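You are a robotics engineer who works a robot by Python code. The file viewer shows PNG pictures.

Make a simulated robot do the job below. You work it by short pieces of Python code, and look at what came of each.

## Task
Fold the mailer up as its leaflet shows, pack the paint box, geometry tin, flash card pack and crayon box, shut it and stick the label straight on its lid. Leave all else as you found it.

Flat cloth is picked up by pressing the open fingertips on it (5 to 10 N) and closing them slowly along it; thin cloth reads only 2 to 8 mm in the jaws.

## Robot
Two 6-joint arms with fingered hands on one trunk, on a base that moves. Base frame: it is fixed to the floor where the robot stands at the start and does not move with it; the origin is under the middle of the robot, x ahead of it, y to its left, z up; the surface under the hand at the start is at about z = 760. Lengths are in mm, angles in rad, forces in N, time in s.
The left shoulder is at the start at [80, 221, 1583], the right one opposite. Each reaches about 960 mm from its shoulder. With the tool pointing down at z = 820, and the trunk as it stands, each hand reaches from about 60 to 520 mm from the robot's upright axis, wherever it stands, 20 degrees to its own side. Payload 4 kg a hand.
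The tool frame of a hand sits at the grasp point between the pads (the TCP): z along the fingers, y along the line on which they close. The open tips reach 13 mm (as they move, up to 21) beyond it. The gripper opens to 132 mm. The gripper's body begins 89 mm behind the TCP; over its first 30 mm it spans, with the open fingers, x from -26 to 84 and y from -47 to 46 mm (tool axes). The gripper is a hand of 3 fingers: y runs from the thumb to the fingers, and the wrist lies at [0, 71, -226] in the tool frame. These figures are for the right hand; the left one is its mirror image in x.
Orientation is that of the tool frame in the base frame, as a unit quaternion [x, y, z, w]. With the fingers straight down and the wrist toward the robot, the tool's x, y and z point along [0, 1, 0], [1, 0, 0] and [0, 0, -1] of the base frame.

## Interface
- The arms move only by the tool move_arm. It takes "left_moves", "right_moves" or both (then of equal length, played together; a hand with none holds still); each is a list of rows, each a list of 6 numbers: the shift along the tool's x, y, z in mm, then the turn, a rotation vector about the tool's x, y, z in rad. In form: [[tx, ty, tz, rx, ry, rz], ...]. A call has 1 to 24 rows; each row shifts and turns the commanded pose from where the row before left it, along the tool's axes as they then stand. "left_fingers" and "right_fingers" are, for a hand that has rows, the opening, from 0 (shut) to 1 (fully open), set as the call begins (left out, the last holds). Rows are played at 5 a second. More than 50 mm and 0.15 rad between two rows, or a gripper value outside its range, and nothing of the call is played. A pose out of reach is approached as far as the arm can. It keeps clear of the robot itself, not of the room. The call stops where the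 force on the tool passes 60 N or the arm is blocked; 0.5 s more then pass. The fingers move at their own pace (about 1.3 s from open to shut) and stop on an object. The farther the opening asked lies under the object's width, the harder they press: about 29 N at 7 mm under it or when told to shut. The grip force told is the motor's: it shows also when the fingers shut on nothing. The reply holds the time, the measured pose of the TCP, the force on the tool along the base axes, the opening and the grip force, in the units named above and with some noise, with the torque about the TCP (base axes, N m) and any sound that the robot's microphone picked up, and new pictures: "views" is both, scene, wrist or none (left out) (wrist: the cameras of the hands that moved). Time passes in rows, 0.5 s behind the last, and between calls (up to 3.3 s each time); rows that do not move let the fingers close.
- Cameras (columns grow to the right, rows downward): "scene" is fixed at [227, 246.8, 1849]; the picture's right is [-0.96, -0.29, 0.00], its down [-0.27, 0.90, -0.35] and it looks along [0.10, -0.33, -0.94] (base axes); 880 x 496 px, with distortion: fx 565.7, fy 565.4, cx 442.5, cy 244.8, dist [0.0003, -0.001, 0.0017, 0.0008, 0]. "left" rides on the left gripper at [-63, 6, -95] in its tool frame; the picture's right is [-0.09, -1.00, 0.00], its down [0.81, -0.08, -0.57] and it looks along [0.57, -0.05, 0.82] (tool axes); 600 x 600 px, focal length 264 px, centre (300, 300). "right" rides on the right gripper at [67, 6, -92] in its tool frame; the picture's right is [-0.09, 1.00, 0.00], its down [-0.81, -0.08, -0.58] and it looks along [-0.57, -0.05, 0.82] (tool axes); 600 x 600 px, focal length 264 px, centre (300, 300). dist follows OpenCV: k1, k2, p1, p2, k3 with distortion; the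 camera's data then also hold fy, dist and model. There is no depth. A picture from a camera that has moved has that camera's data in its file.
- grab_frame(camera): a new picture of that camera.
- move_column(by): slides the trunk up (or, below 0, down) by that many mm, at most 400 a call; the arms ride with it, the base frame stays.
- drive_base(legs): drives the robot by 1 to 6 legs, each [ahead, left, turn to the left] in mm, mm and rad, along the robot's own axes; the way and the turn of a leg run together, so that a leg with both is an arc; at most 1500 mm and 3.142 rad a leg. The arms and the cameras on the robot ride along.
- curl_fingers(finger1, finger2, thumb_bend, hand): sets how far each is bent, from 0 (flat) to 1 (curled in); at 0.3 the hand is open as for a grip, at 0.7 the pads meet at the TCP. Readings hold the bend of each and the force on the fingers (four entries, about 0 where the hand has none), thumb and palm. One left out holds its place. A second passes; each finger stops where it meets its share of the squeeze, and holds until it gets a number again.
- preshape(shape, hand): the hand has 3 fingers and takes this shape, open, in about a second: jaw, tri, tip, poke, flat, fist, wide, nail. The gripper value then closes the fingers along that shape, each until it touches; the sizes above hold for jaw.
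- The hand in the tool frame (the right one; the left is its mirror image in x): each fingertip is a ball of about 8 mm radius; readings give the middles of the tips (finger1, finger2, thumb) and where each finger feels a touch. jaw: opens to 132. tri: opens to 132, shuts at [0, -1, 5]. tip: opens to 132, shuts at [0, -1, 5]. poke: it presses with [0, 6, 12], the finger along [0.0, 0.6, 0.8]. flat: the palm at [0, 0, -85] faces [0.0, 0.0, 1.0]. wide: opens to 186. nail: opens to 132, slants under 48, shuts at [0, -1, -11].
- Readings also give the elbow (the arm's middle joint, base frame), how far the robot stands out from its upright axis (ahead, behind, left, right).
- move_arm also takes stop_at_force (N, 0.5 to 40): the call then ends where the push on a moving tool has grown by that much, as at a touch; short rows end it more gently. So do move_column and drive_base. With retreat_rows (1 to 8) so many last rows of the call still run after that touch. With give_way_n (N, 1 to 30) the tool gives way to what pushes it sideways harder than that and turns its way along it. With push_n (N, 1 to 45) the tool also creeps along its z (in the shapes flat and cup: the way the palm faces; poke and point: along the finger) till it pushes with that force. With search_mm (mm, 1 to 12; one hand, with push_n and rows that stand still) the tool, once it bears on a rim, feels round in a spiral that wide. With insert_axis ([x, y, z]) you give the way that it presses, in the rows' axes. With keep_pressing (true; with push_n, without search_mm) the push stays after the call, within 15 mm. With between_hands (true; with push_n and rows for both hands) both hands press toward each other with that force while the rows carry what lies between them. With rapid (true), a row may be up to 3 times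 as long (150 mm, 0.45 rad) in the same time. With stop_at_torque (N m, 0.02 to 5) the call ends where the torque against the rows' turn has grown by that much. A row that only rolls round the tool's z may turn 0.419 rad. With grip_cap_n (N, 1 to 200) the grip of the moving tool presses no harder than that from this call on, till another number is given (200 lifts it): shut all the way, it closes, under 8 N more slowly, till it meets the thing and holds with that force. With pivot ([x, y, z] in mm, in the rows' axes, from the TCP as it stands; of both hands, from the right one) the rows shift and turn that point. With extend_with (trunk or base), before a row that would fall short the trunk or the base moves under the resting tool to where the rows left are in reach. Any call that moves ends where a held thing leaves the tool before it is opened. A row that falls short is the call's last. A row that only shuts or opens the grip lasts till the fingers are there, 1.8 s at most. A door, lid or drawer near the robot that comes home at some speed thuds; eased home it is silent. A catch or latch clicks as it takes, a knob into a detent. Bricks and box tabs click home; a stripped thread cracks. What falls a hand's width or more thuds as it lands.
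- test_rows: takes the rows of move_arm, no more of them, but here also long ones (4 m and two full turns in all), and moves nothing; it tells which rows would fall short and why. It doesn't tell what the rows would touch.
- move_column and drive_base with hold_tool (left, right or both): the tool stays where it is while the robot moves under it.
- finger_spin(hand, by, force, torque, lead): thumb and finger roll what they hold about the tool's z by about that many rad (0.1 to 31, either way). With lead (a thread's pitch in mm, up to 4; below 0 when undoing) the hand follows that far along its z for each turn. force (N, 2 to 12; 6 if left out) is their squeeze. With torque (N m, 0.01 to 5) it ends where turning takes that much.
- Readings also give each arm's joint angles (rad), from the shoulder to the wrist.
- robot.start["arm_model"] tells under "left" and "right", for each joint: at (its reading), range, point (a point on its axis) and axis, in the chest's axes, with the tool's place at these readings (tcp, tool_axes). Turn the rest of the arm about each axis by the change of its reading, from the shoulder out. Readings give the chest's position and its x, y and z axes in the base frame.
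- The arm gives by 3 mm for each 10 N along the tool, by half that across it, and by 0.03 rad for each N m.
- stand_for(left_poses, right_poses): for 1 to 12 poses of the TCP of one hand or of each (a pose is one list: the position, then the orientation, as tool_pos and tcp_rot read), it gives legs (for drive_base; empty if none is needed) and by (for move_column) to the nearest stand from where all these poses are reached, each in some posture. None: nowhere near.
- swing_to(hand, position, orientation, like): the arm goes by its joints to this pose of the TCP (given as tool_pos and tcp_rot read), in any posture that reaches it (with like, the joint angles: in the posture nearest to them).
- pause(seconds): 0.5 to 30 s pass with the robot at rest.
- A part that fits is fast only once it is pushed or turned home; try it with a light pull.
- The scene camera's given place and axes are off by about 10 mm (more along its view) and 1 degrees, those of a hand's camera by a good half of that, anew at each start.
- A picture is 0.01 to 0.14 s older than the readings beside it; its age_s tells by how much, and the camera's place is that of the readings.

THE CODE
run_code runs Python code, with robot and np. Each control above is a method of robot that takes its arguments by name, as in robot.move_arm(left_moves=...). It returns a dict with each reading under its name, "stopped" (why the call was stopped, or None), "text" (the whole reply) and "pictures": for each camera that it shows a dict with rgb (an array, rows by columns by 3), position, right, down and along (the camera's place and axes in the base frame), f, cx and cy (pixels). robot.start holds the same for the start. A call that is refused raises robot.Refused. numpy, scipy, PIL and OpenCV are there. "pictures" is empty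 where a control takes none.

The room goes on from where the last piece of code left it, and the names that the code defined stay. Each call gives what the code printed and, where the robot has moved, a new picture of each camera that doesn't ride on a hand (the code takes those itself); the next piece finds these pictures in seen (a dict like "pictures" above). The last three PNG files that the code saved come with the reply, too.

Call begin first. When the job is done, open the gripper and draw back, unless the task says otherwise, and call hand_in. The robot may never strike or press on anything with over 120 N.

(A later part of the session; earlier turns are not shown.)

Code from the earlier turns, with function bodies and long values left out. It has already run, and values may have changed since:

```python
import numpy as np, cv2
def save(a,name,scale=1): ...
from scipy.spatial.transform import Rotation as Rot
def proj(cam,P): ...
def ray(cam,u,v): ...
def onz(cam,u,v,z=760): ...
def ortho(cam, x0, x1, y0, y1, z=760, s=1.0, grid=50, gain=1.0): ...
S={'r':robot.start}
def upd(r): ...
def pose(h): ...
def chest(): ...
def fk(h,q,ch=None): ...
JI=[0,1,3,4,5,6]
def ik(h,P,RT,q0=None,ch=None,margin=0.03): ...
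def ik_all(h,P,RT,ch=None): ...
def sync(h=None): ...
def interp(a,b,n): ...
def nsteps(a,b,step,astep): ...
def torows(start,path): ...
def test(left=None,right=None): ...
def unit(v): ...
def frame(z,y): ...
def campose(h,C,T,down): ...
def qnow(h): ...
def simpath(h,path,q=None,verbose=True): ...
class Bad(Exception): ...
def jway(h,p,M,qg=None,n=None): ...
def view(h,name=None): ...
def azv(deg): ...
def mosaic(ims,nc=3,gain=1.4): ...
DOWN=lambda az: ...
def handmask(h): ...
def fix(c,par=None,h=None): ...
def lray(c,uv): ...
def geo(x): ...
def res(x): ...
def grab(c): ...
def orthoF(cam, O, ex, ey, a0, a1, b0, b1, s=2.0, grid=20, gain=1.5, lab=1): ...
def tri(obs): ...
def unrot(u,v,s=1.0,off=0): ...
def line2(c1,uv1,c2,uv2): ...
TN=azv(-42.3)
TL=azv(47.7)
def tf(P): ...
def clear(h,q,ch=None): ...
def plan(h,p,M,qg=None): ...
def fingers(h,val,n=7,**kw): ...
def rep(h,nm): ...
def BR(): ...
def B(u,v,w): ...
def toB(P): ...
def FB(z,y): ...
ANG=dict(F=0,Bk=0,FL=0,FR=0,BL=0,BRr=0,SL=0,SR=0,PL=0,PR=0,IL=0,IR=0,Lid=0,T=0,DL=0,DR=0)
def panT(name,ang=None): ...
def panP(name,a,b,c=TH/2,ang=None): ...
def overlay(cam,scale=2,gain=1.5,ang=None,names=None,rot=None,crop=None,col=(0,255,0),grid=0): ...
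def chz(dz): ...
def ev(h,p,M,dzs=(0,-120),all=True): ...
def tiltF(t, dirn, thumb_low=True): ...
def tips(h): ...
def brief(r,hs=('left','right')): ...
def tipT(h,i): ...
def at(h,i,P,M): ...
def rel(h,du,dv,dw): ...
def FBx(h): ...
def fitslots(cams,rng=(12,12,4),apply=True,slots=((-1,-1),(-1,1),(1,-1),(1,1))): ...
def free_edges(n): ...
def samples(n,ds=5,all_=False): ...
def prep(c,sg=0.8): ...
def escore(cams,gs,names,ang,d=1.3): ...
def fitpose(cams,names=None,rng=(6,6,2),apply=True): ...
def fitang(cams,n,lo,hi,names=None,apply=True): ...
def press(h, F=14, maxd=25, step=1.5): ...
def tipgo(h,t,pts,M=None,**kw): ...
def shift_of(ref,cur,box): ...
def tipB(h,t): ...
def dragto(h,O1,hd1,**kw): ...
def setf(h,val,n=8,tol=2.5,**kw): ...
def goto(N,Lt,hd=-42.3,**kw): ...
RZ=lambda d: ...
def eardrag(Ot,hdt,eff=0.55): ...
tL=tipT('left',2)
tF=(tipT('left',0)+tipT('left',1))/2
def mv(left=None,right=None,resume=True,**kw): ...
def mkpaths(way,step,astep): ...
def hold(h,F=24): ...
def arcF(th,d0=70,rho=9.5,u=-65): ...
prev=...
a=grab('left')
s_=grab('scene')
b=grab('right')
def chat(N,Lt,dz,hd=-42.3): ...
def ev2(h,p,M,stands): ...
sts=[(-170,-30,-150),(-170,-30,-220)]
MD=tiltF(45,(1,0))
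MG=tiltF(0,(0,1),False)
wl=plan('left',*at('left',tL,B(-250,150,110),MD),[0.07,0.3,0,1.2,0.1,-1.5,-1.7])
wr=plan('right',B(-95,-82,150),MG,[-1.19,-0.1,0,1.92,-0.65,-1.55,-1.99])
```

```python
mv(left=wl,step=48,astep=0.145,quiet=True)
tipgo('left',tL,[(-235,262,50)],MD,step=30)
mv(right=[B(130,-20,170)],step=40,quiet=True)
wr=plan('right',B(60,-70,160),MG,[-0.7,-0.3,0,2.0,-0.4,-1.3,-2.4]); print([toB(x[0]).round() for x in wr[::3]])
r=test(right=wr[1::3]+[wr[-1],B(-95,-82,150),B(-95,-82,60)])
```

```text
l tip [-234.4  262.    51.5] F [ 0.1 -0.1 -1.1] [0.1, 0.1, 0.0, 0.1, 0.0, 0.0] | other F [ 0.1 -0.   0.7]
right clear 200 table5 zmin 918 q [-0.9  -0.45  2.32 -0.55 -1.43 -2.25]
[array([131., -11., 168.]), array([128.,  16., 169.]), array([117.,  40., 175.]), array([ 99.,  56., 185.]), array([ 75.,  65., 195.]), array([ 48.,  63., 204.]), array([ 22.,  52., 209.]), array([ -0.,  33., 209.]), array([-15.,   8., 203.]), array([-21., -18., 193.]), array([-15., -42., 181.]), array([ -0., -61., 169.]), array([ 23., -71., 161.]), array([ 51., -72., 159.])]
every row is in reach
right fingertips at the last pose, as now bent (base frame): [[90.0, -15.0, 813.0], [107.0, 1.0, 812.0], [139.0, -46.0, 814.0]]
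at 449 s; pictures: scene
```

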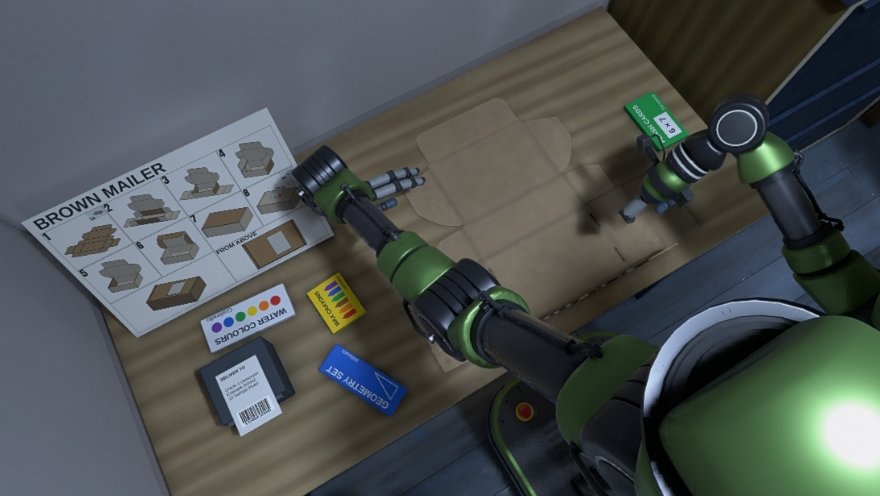

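```python
mv(right=wr,step=48,astep=0.145,quiet=True)
mv(right=[B(-95,-84,150)],step=30,quiet=True)
mv(right=[B(-95,-84,110)],step=20,still=2)
a=grab('left'); b=grab('right'); s_=grab('scene')
fitpose([a,b,s_],rng=(6,6,2)); fitang([b,s_],'F',70,110,['F','FR','FL'])
save(np.hstack([overlay(a,1.5,1.3),overlay(b,1.5,1.1)]),'l.png')
```

```text
r B [-96.7 -85.9 109.1] err [-1.7 -1.9 -0.9] F [0.4 0.2 0.1] open 39.2 ff [0.0, 0.1, 0.1, 0.1, 0.0, 0.1] q [-1.22 -0.1   1.89 -0.66 -1.54 -1.96]
pose fit [-1.27  3.66 -0.05] [ 114.5 -151.   759. ] -44.59
F 88.5 score 133.6 median 92.0
at 461 s; pictures: scene, l.png
```

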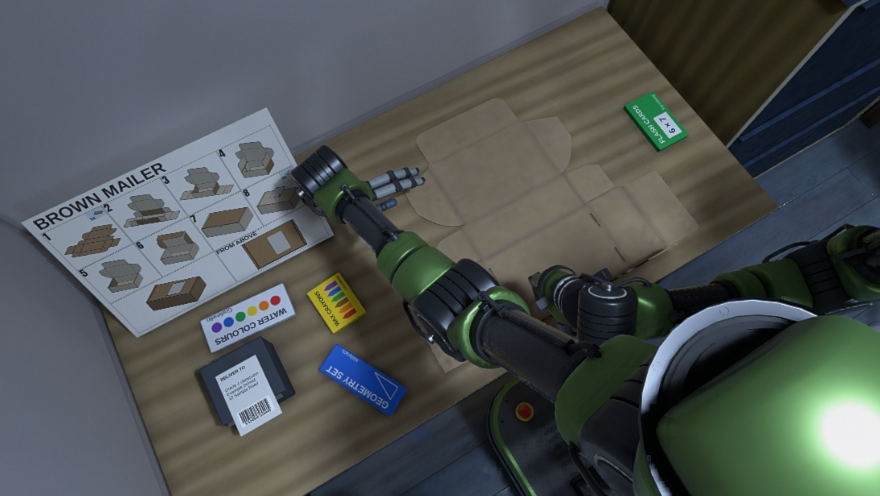

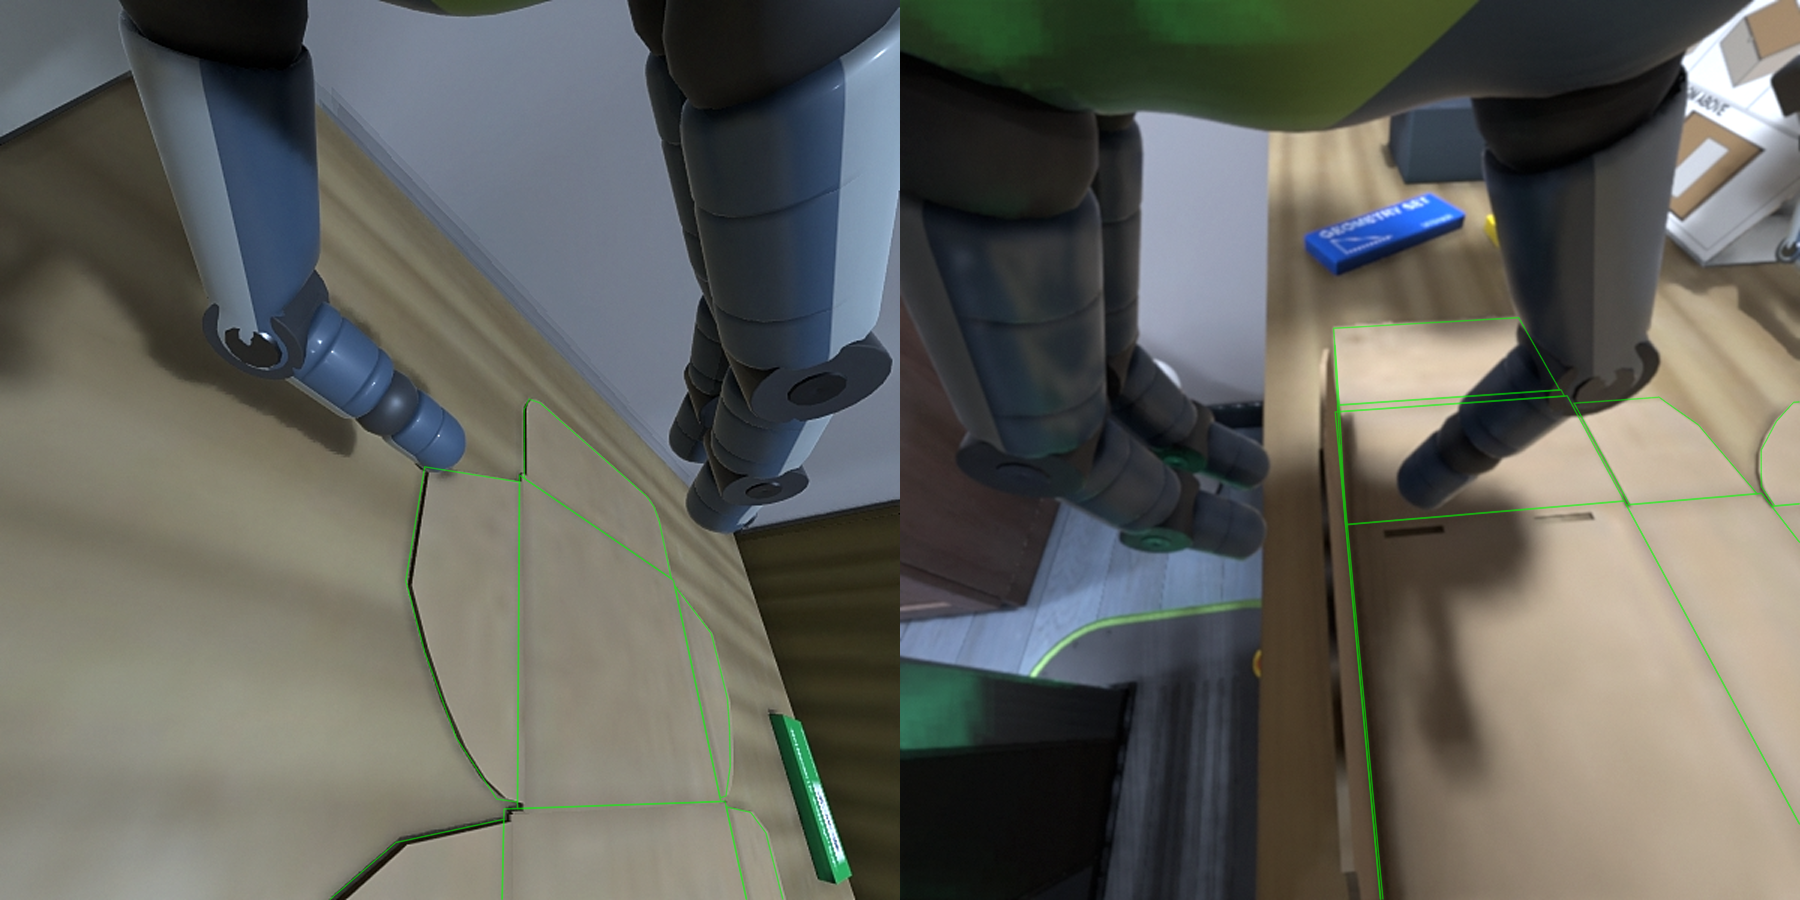

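```python
tipgo('left',tL,[(-232,262,14)],step=10)
mv(right=[B(-95,-86,62)],step=10,still=2,stop_at_force=4)
setf('right',0.0,grip_cap_n=15)
mv(right=[rel('right',0,2,55)],step=6,still=2)
a=grab('left'); b=grab('right')
save(np.hstack([overlay(a,1.5,1.3),overlay(b,1.5,1.1)]),'l.png')
```

```text
l tip [-231.2  262.4   15.3] F [ 0.3 -0.6 -0.7] [0.0, 0.0, 0.0, 0.0, 0.0, 0.1] | other F [0.4 0.1 0.1]
r B [-95.5 -87.   59.8] err [-0.5 -1.  -2.2] F [-0.6 -0.1  0. ] open 39.2 ff [0.1, 0.0, 0.0, 0.0, 0.0, 0.1] q [-1.21 -0.1   1.75 -0.66 -1.43 -1.87]
fingers right 0.6 15.0 [5.9, 6.9, 0.0, 0.0, 12.7, 0.1]
r B [-95.7 -85.5 113.5] err [-0.7 -1.5 -3.5] F [-0.1 -1.  -0.5] open 0.6 ff [5.6, 7.4, 0.1, 0.1, 12.8, 0.0] q [-1.21 -0.1   1.9  -0.65 -1.55 -1.97]
at 471 s; pictures: scene, l.png
```

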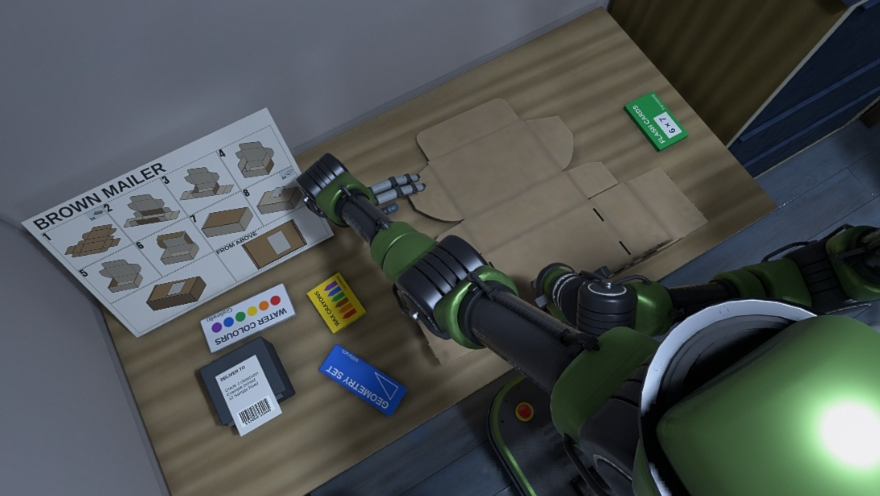

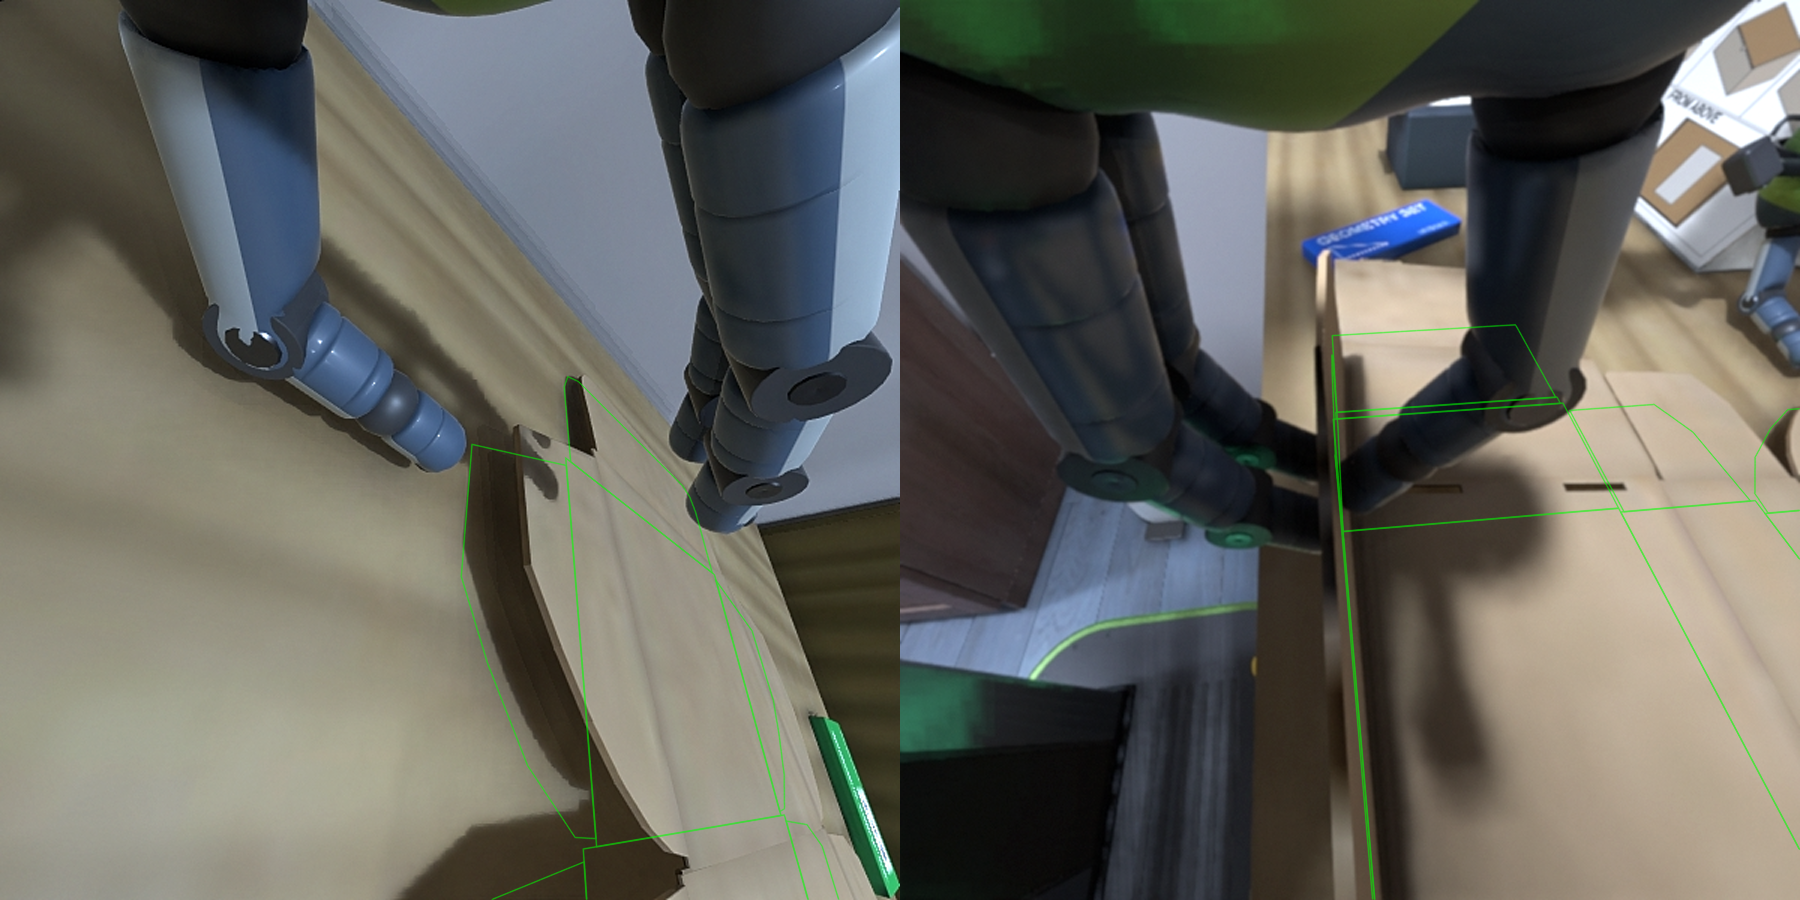

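```python
def onplane(c,uv,axis,val):
    d=ray(c,*uv)@BR(); o=toB(c['position']); t=(val-o[axis])/d[axis]; return o+t*d
for uv in [(517,427),(526,566)]:
    print([onplane(a,unrot(*uv,1.5),0,x).round(1) for x in (-192,-188,-184)])
s_=grab('scene'); save(overlay(s_,5,1.6,crop=(370,90,560,250)),'s.png')
```

```text
[array([-192. ,  288.3,   25.6]), array([-188. ,  292.2,   22.5]), array([-184. ,  296.1,   19.4])]
[array([-192. ,  235.5,   29. ]), array([-188. ,  237.1,   26. ]), array([-184. ,  238.8,   23.1])]
at 471 s; pictures: s.png
```

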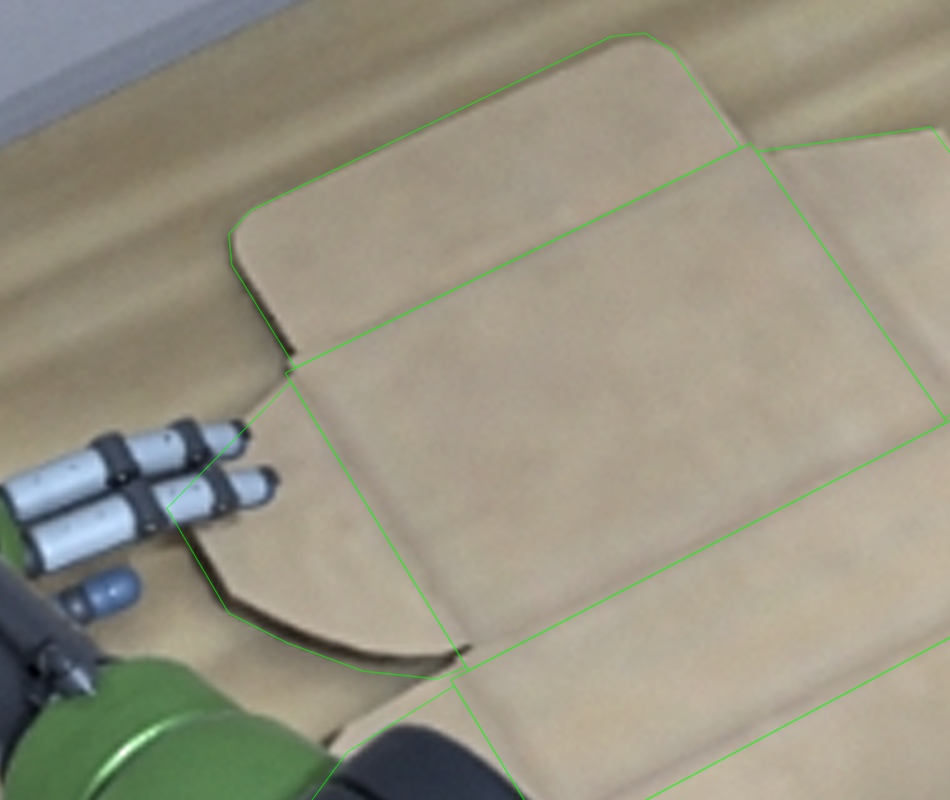

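```python
mv(right=[rel('right',0,2,25)],step=6,still=2)
a=grab('left'); save(overlay(a,1.5,1.3),'l0.png')
tipgo('left',tL,[(-160,262,14)],step=6,stop_at_force=3)
mv(right=[rel('right',0,-4,-79)],step=6,still=2,stop_at_force=5)
a=grab('left'); b=grab('right')
save(np.hstack([overlay(a,1.5,1.3),overlay(b,1.5,1.1)]),'l.png')
```

```text
r B [-96.1 -82.3 141.5] err [-1.1 -0.3 -0.5] F [-0.1 -0.2 -0.2] open 0.5 ff [5.6, 7.7, 0.1, 0.0, 13.1, 0.0] q [-1.2  -0.08  1.97 -0.65 -1.61 -2.03]
l tip [-159.9  263.    14.2] F [0.1 0.3 0.3] [0.0, 0.0, 0.1, 0.1, 0.1, 0.0] | other F [ 0.7 -0.7 -0.9]
r B [-95.9 -86.7  64.8] err [-0.9 -0.7  1.8] F [-0.1 -0.8 -0.1] open 0.4 ff [5.8, 7.7, 0.0, 0.1, 13.5, 0.1] q [-1.21 -0.1   1.77 -0.66 -1.44 -1.88]
at 480 s; pictures: scene, l0.png, l.png
```

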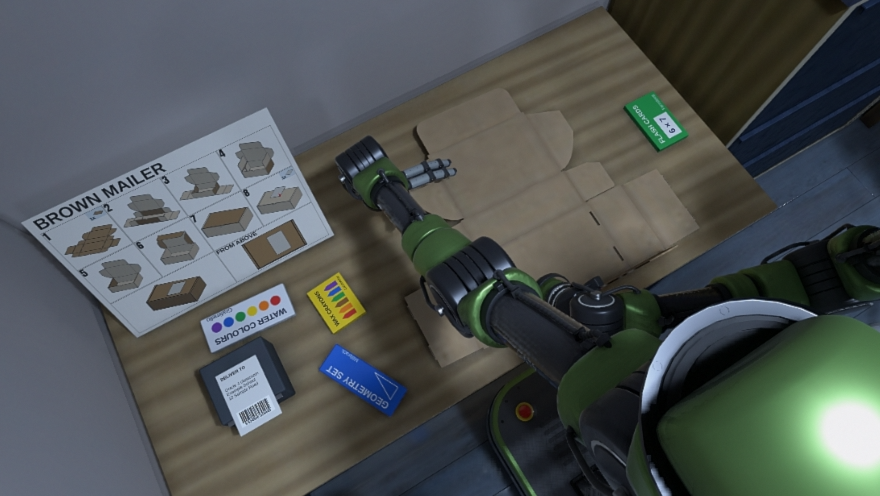

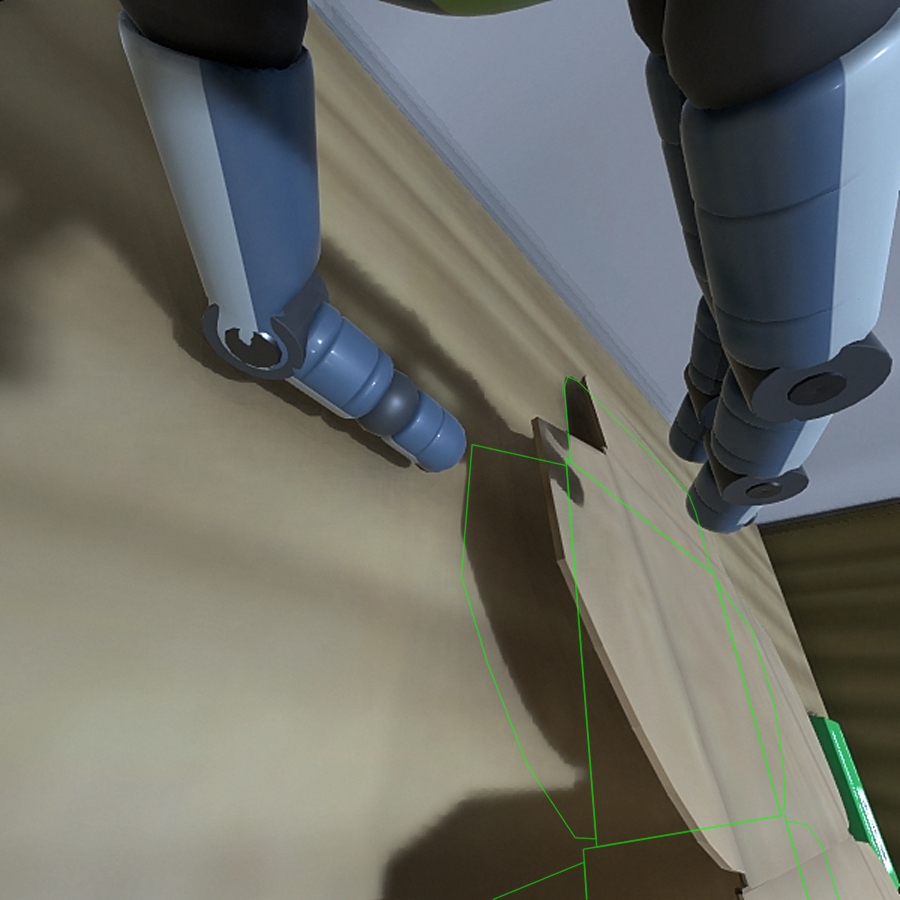

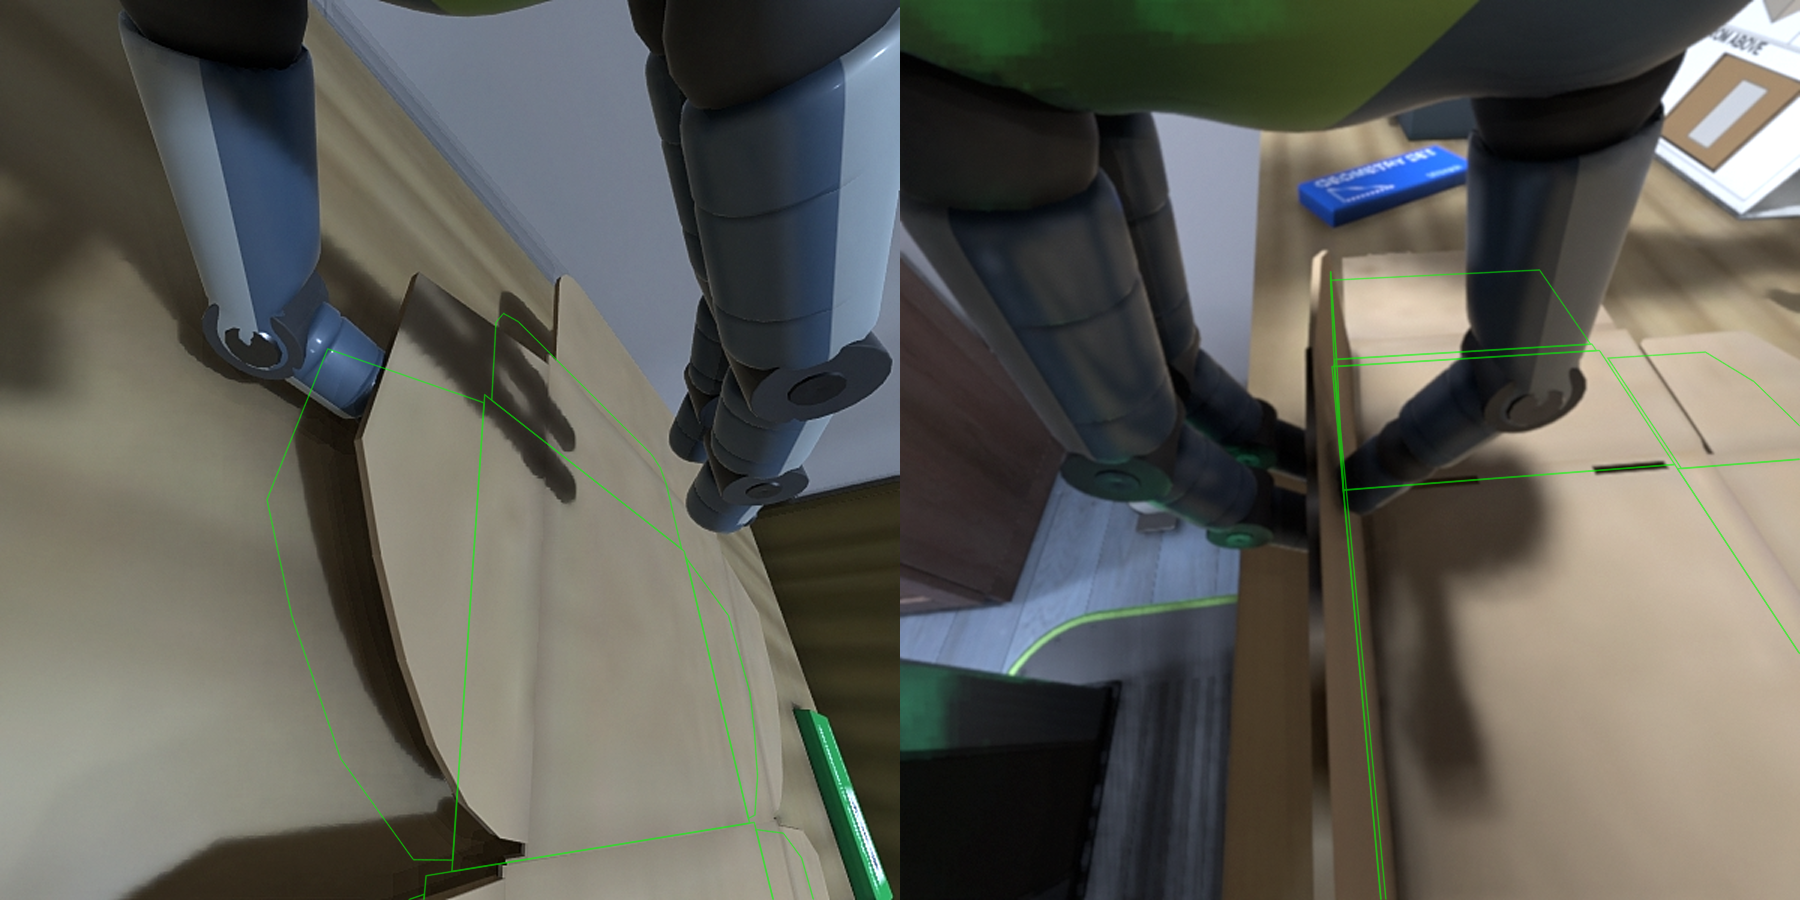

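```python
setf('right',0.3)
mv(right=[rel('right',0,0,85)],step=15,quiet=True)
mv(right=[B(60,-70,160)],step=30,quiet=True)
MH=FB([0,np.sin(np.radians(14)),-np.cos(np.radians(14))],[1,0,0])
wr=plan('right',B(90,-30,150),MH,[-0.3,-0.2,0,1.9,0.6,-1.3,1.9]); print([toB(x[0]).round() for x in wr[::4]])
mv(right=wr,rf=1.0,step=48,astep=0.145,quiet=True)
setf('right',1.0,n=3)
mv(right=[B(-15,-15,130)],step=30,still=2)
b=grab('right'); s_=grab('scene')
names=['base','SR','PR','IR','SL','PL','IL']
fitpose([b,s_],names,rng=(9,9,3)); fitang([b,s_],'F',60,110,['F','FR','FL'])
save(overlay(b,1.5,1.1),'r.png')
```

```text
fingers right 38.8 0.0 [0.1, 0.0, 0.0, 0.0, 0.0, 0.0]
right clear 196 table5 zmin 909 q [-0.32 -0.5   2.3   0.58 -1.35  1.84]
[array([ 50., -72., 159.]), array([ 11., -72., 162.]), array([-19., -59., 177.]), array([-34., -34., 196.]), array([-32.,  -4., 212.]), array([-12.,  25., 220.]), array([ 17.,  43., 216.]), array([ 50.,  47., 202.]), array([ 77.,  35., 181.]), array([ 91.,   7., 162.]), array([ 90., -30., 150.])]
fingers right 131.6 0.0 [0.1, 0.0, 0.1, 0.0, 0.1, 0.0]
r B [-15.5 -12.6 128.8] err [-0.5  2.4 -1.2] F [-0.3  1.  -0.2] open 131.6 ff [0.1, 0.0, 0.0, 0.0, 0.0, 0.1] q [-0.69 -0.31  2.11  0.39 -1.18  2.17]
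pose fit [ 1.73  7.6  -1.09] [ 118.7 -157.6  759. ] -45.69
F 74.5 score 156.7 median 117.5
at 498 s; pictures: scene, r.png
```

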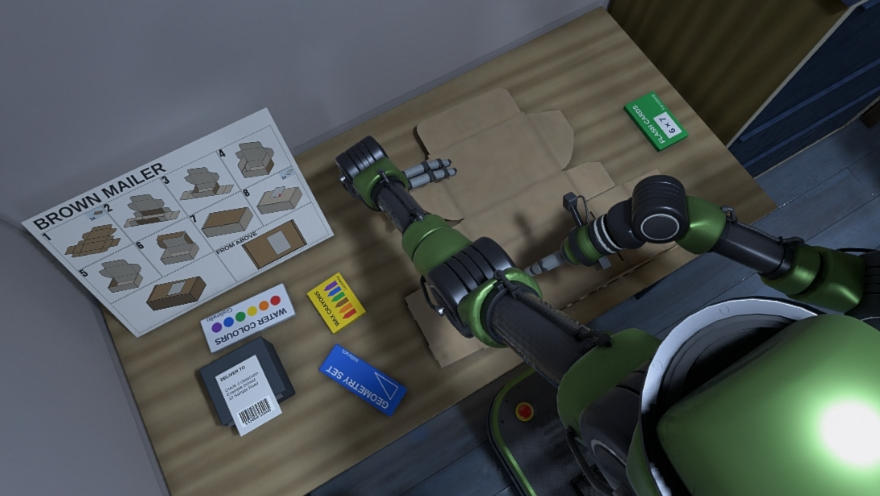

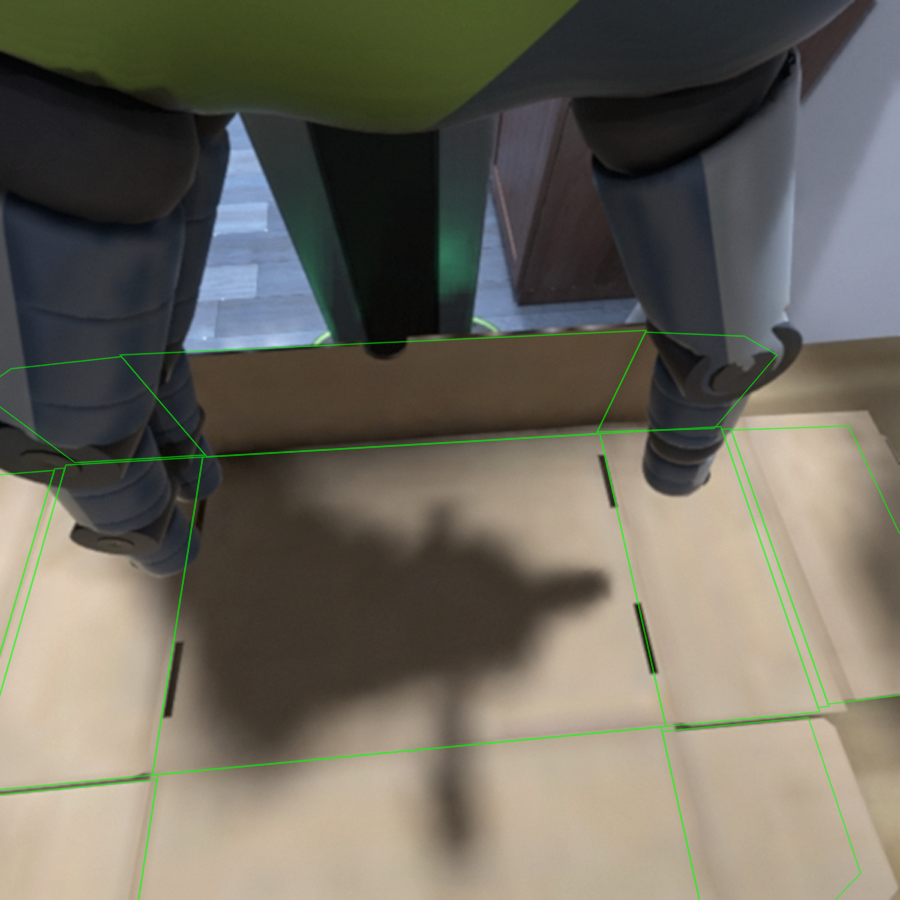

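```python
mv(right=[B(-20,-15,32)],step=15,still=2,quiet=True)
press('right',8,maxd=30); hold('right',28)
a=grab('left'); b=grab('right'); s_=grab('scene')
fitpose([b,s_],names,rng=(9,9,3)); fitang([b,s_],'F',60,110,['F','FR','FL'])
c0=toB(pose('left')[0]+pose('left')[1]@tL); print('thumb',c0,FBx('left'))
M0=pose('left')[1].copy()
def RU(deg): return Rot.from_rotvec(BR()[:,0]*np.radians(deg)).as_matrix()
th0=np.degrees(np.arctan2(c0[2]-1.5,c0[1]-82)); r0=np.hypot(c0[2]-1.5,c0[1]-82); print(th0,r0)
def arcB(dth,k=0.75):
    rr=r0-9*np.radians(dth)*(1-k)-dth*0.012; t=np.radians(th0+dth)
    return at('left',tL,B(c0[0],82+rr*np.cos(t),1.5+rr*np.sin(t)),RU(k*dth)@M0)
path=[arcB(d) for d in np.arange(5,106,5)]
qs=simpath('left',path); 
if qs: 
    for q in qs[::3]: print(q[JI].round(2),clear('left',q),toB(fk('left',q)[2][5]).round(),toB(fk('left',q)[2][3]).round())
print(toB(fk('right',qnow('right'))[2][5]).round())
test(left=path);
```

```text
press right [-20.  -13.   17.8] [-1.7  1.1  7.9] [0.0, 7.1, 0.0, 0.1, 0.7, 0.0]
r B [-21.2 -11.5  15.1] err [0. 0. 0.] F [-1.1 -6.6 27.5] open 130.7 ff [0.0, 17.9, 0.0, 0.0, 9.3, 0.0] q [-0.68 -0.26  1.74  0.46 -0.9   2.03]
pose fit [ 0.41 -3.14  0.14] [ 116.2 -155.6  759. ] -45.55
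F 105.0 score 96.6 median 89.9
thumb [-167.09436663  253.42581432   14.21949981] [-0.2100874  -0.21415715 -1.5       ]
4.243472122768899 171.89704909948358
IK FAIL left 19 21 [252. -64. 925.] 4.5 0.053 [ 0.38 -0.61  1.96  1.33 -0.5  -3.  ]
[ 46. -65. 237.]
left hand would fall short: row 17, 18, 19, 20, 21 (row 17: the arm would meet the robot's body; short by 10.0 mm and 0.052 rad; the last pose is in reach with the trunk moved by 150.0 mm; with extend_with the robot looks for a place from which the rows are in reach)
left fingertips at the last pose, as now bent (base frame): [[168.0, -57.0, 918.0], [171.0, -60.0, 942.0], [250.0, -56.0, 919.0]]
at 506 s; pictures: scene
```

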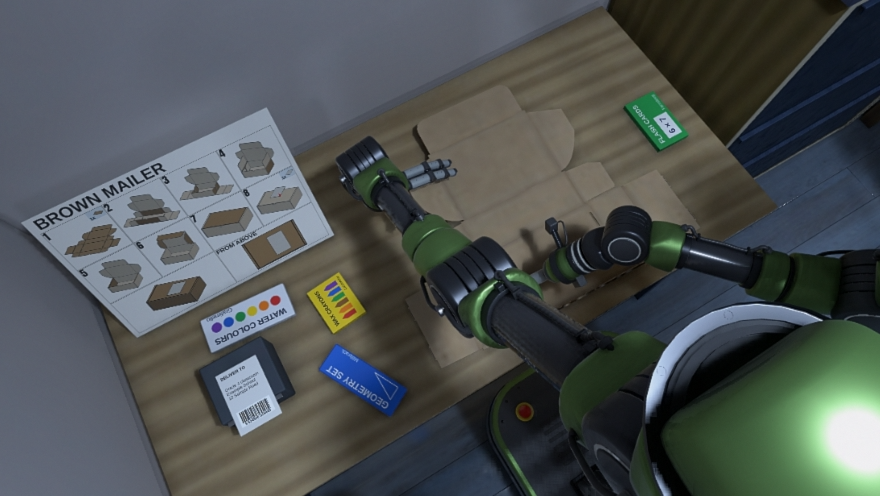

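```python
ANG['F']=78
for k in (0.5,0.4):
    path=[arcB(d,k) for d in np.arange(5,106,5)]
    qs=simpath('left',path); 
    if qs: 
        for q in qs[::5]: print(q[JI].round(2),clear('left',q),toB(fk('left',q)[2][5]).round(),toB(fk('left',q)[2][3]).round())
    test(left=path);
```

```text
[ 0.06  0.51  0.82  0.09 -1.3  -1.7 ] (np.float64(64.13236974215909), 'table4') [-270.  241.  250.] [-234.  -81.  367.]
[ 0.08  0.22  1.43  0.12 -1.41 -1.71] (np.float64(128.65059008117134), 'table4') [-270.  164.  310.] [-225. -177.  318.]
[ 0.11 -0.04  1.84  0.17 -1.34 -1.75] (np.float64(165.7290166349983), 'table5') [-270.   64.  340.] [-213. -272.  300.]
[ 0.18 -0.33  2.08  0.27 -1.1  -1.87] (np.float64(164.5383300514602), 'table5') [-270.  -44.  334.] [-189. -378.  308.]
[ 0.34 -0.6   2.11  0.59 -0.76 -2.27] (np.float64(131.3571536867198), 'table5') [-270. -147.  288.] [-140. -461.  344.]
left hand would fall short: row 19, 20, 21 (row 19: the arm would meet the robot's body; short by 8.0 mm and 0.017 rad; no clear posture reaches the last pose from here; it does with the base 71.0 mm ahead and 71.0 to the left; it does with the tool turned by [0.105, -0.105, 0.209] rad about the base axes; with extend_with the robot looks for a place from which the rows are in reach)
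left fingertips at the last pose, as now bent (base frame): [[173.0, -62.0, 941.0], [184.0, -72.0, 960.0], [251.0, -57.0, 917.0]]
[ 0.06  0.52  0.81  0.09 -1.3  -1.7 ] (np.float64(64.15791549137248), 'table4') [-270.  242.  250.] [-234.  -78.  369.]
[ 0.07  0.25  1.4   0.11 -1.46 -1.7 ] (np.float64(129.52015595300395), 'table4') [-270.  175.  312.] [-226. -167.  322.]
[ 0.1   0.01  1.81  0.15 -1.45 -1.73] (np.float64(172.59109202238528), 'table4') [-270.   83.  349.] [-216. -253.  301.]
[ 0.16 -0.26  2.07  0.21 -1.29 -1.81] (np.float64(177.28833419195894), 'table5') [-270.  -20.  351.] [-196. -352.  303.]
[ 0.28 -0.53  2.16  0.37 -0.98 -2.03] (np.float64(148.89312038832531), 'table5') [-270. -120.  317.] [-157. -444.  333.]
left hand would fall short: row 21 (row 21: the arm would meet the robot's body; short by 15.0 mm and 0.035 rad; the last pose is in reach with the trunk moved by 150.0 mm; with extend_with the robot looks for a place from which the rows are in reach)
left fingertips at the last pose, as now bent (base frame): [[178.0, -68.0, 949.0], [190.0, -80.0, 965.0], [252.0, -58.0, 916.0]]
at 506 s; pictures: scene
```

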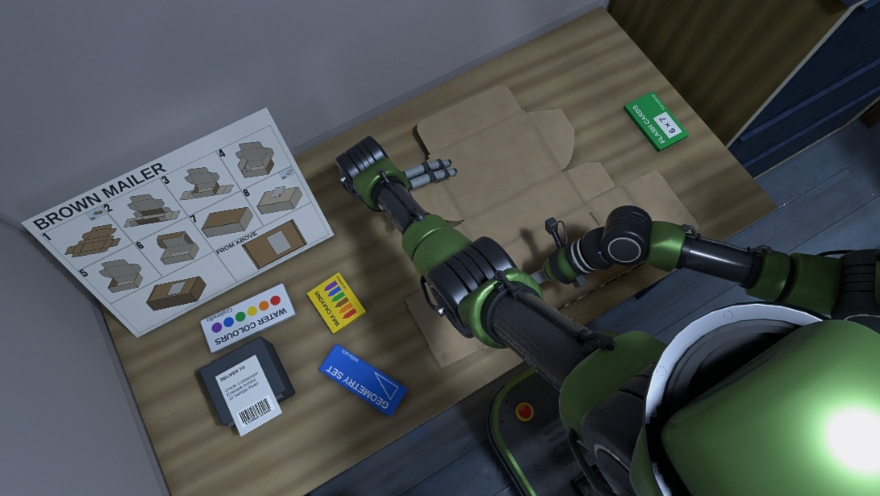

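```python
upd(robot.curl_fingers(finger1=0.1,finger2=0.1,hand='left')); print(S['r']['left_fingertips'],FBx('right').round(1))
def stepB(d0,d1,k=0.4):
    r=mv(left=[arcB(d,k) for d in np.linspace(d0,d1,max(2,int(abs(d1-d0)/2.5))+1)[1:]],step=10,still=2,quiet=True,rs=False)
    print(d1,toB(pose('left')[0]+pose('left')[1]@tL).round(1),'F',FBx('left').round(1),S['r']['left_finger forces'],'R',FBx('right').round(1))
prev=0
for d in [10,20,35,50]:
    stepB(prev,d); prev=d
    if np.linalg.norm(FBx('left'))>8: break
a=grab('left'); b=grab('right')
save(np.hstack([overlay(a,1.5,1.3,names=[]),overlay(b,1.5,1.1,names=names)]),'l.png')
```

```text
[[-11.8, 93.7, -5.6], [11.2, 93.5, -4.4], [-0.2, -6.9, 2.0]] [ 0.7 -5.9 27.5]
10 [-165.5  247.    43.7] F [ 0.1  0.8 -1.6] [0.1, 0.1, 0.0, 0.0, 1.7, 0.1] R [-0.6 -6.1 26.4]
20 [-166.1  237.4   71.3] F [ 0.7  0.6 -2.6] [0.0, 0.0, 0.0, 0.1, 2.1, 0.0] R [ 2.2 -6.3 27.2]
35 [-166.8  212.9  108.6] F [ 0.3  2.3 -1.4] [0.0, 0.0, 0.1, 0.0, 2.1, 0.1] R [ 2.  -6.6 27.9]
50 [-169.   178.4  137.8] F [-0.1  0.8 -0.7] [0.1, 0.0, 0.0, 0.0, 2.0, 0.1] R [ 3.5 -6.2 28.8]
at 515 s; pictures: scene, l.png
```

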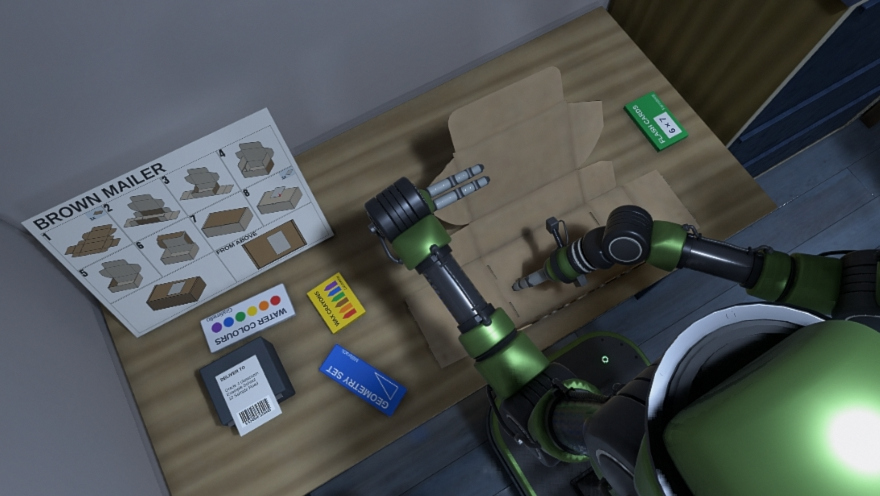

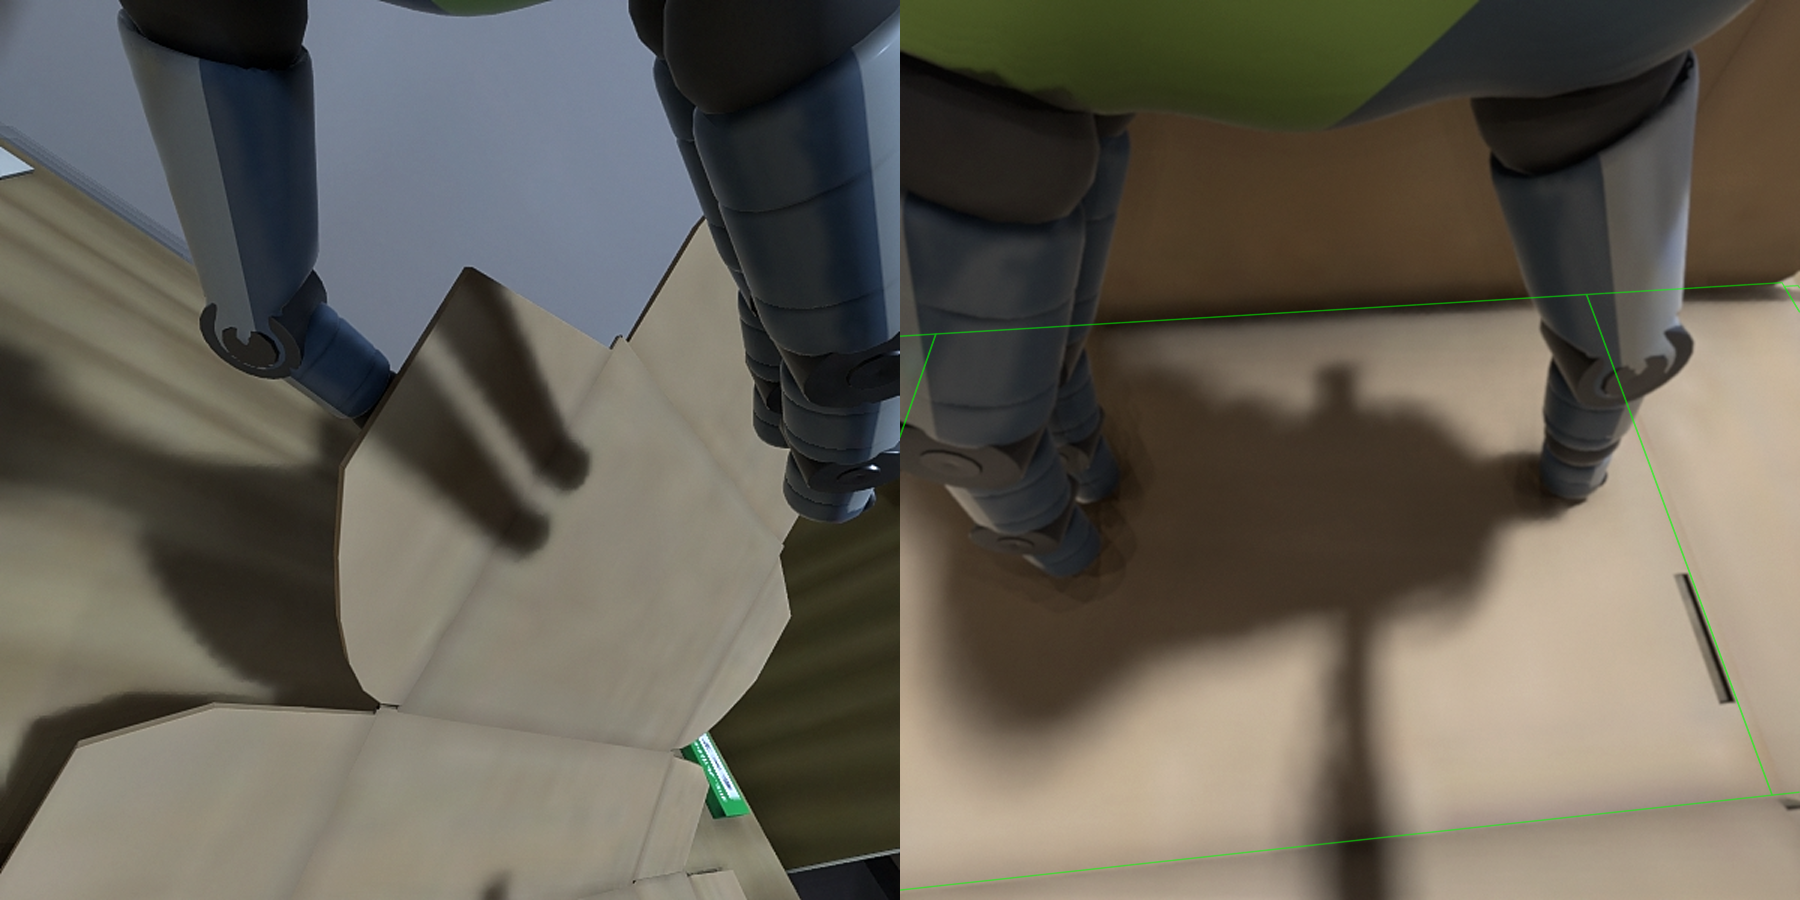

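```python
for d in [65,78,88,95]:
    stepB(prev,d); prev=d
    if S['r']['left_finger forces'][4]>4.5: break
a=grab('left'); b=grab('right'); s_=grab('scene')
ANG['Lid']=10
fitang([a,s_],'Bk',70,110,['Bk','BL','BRr']); fitang([a,s_],'Lid',-5,30,['Lid','T','DR']); fitang([a,s_],'DL',-5,40)
save(overlay(a,1.5,1.3),'l.png'); save(overlay(s_,3,1.5,crop=(380,90,720,380)),'s.png')
```

```text
65 [-167.1  141.1  156.9] F [ 0.3  1.6 -0.6] [0.1, 0.0, 0.0, 0.0, 2.0, 0.0] R [ 3.4 -4.6 29.2]
78 [-166.4  104.3  164.8] F [-1.7  2.1  0.5] [0.0, 0.1, 0.0, 0.1, 1.8, 0.1] R [ 2.1 -3.4 28.4]
88 [-167.3   75.   164.4] F [-0.9  1.1  0.9] [0.1, 0.0, 0.0, 0.0, 1.8, 0.0] R [ 3.4 -3.9 28.6]
95 [-165.5   56.3  162.7] F [-0.7  1.   0. ] [0.1, 0.0, 0.0, 0.1, 1.5, 0.0] R [ 4.8 -3.4 28.3]
Bk 95.0 score 135.9 median 114.7
Lid 10.0 score 136.8 median 76.5
DL 9.0 score 69.7 median 53.1
at 522 s; pictures: scene, l.png, s.png
```

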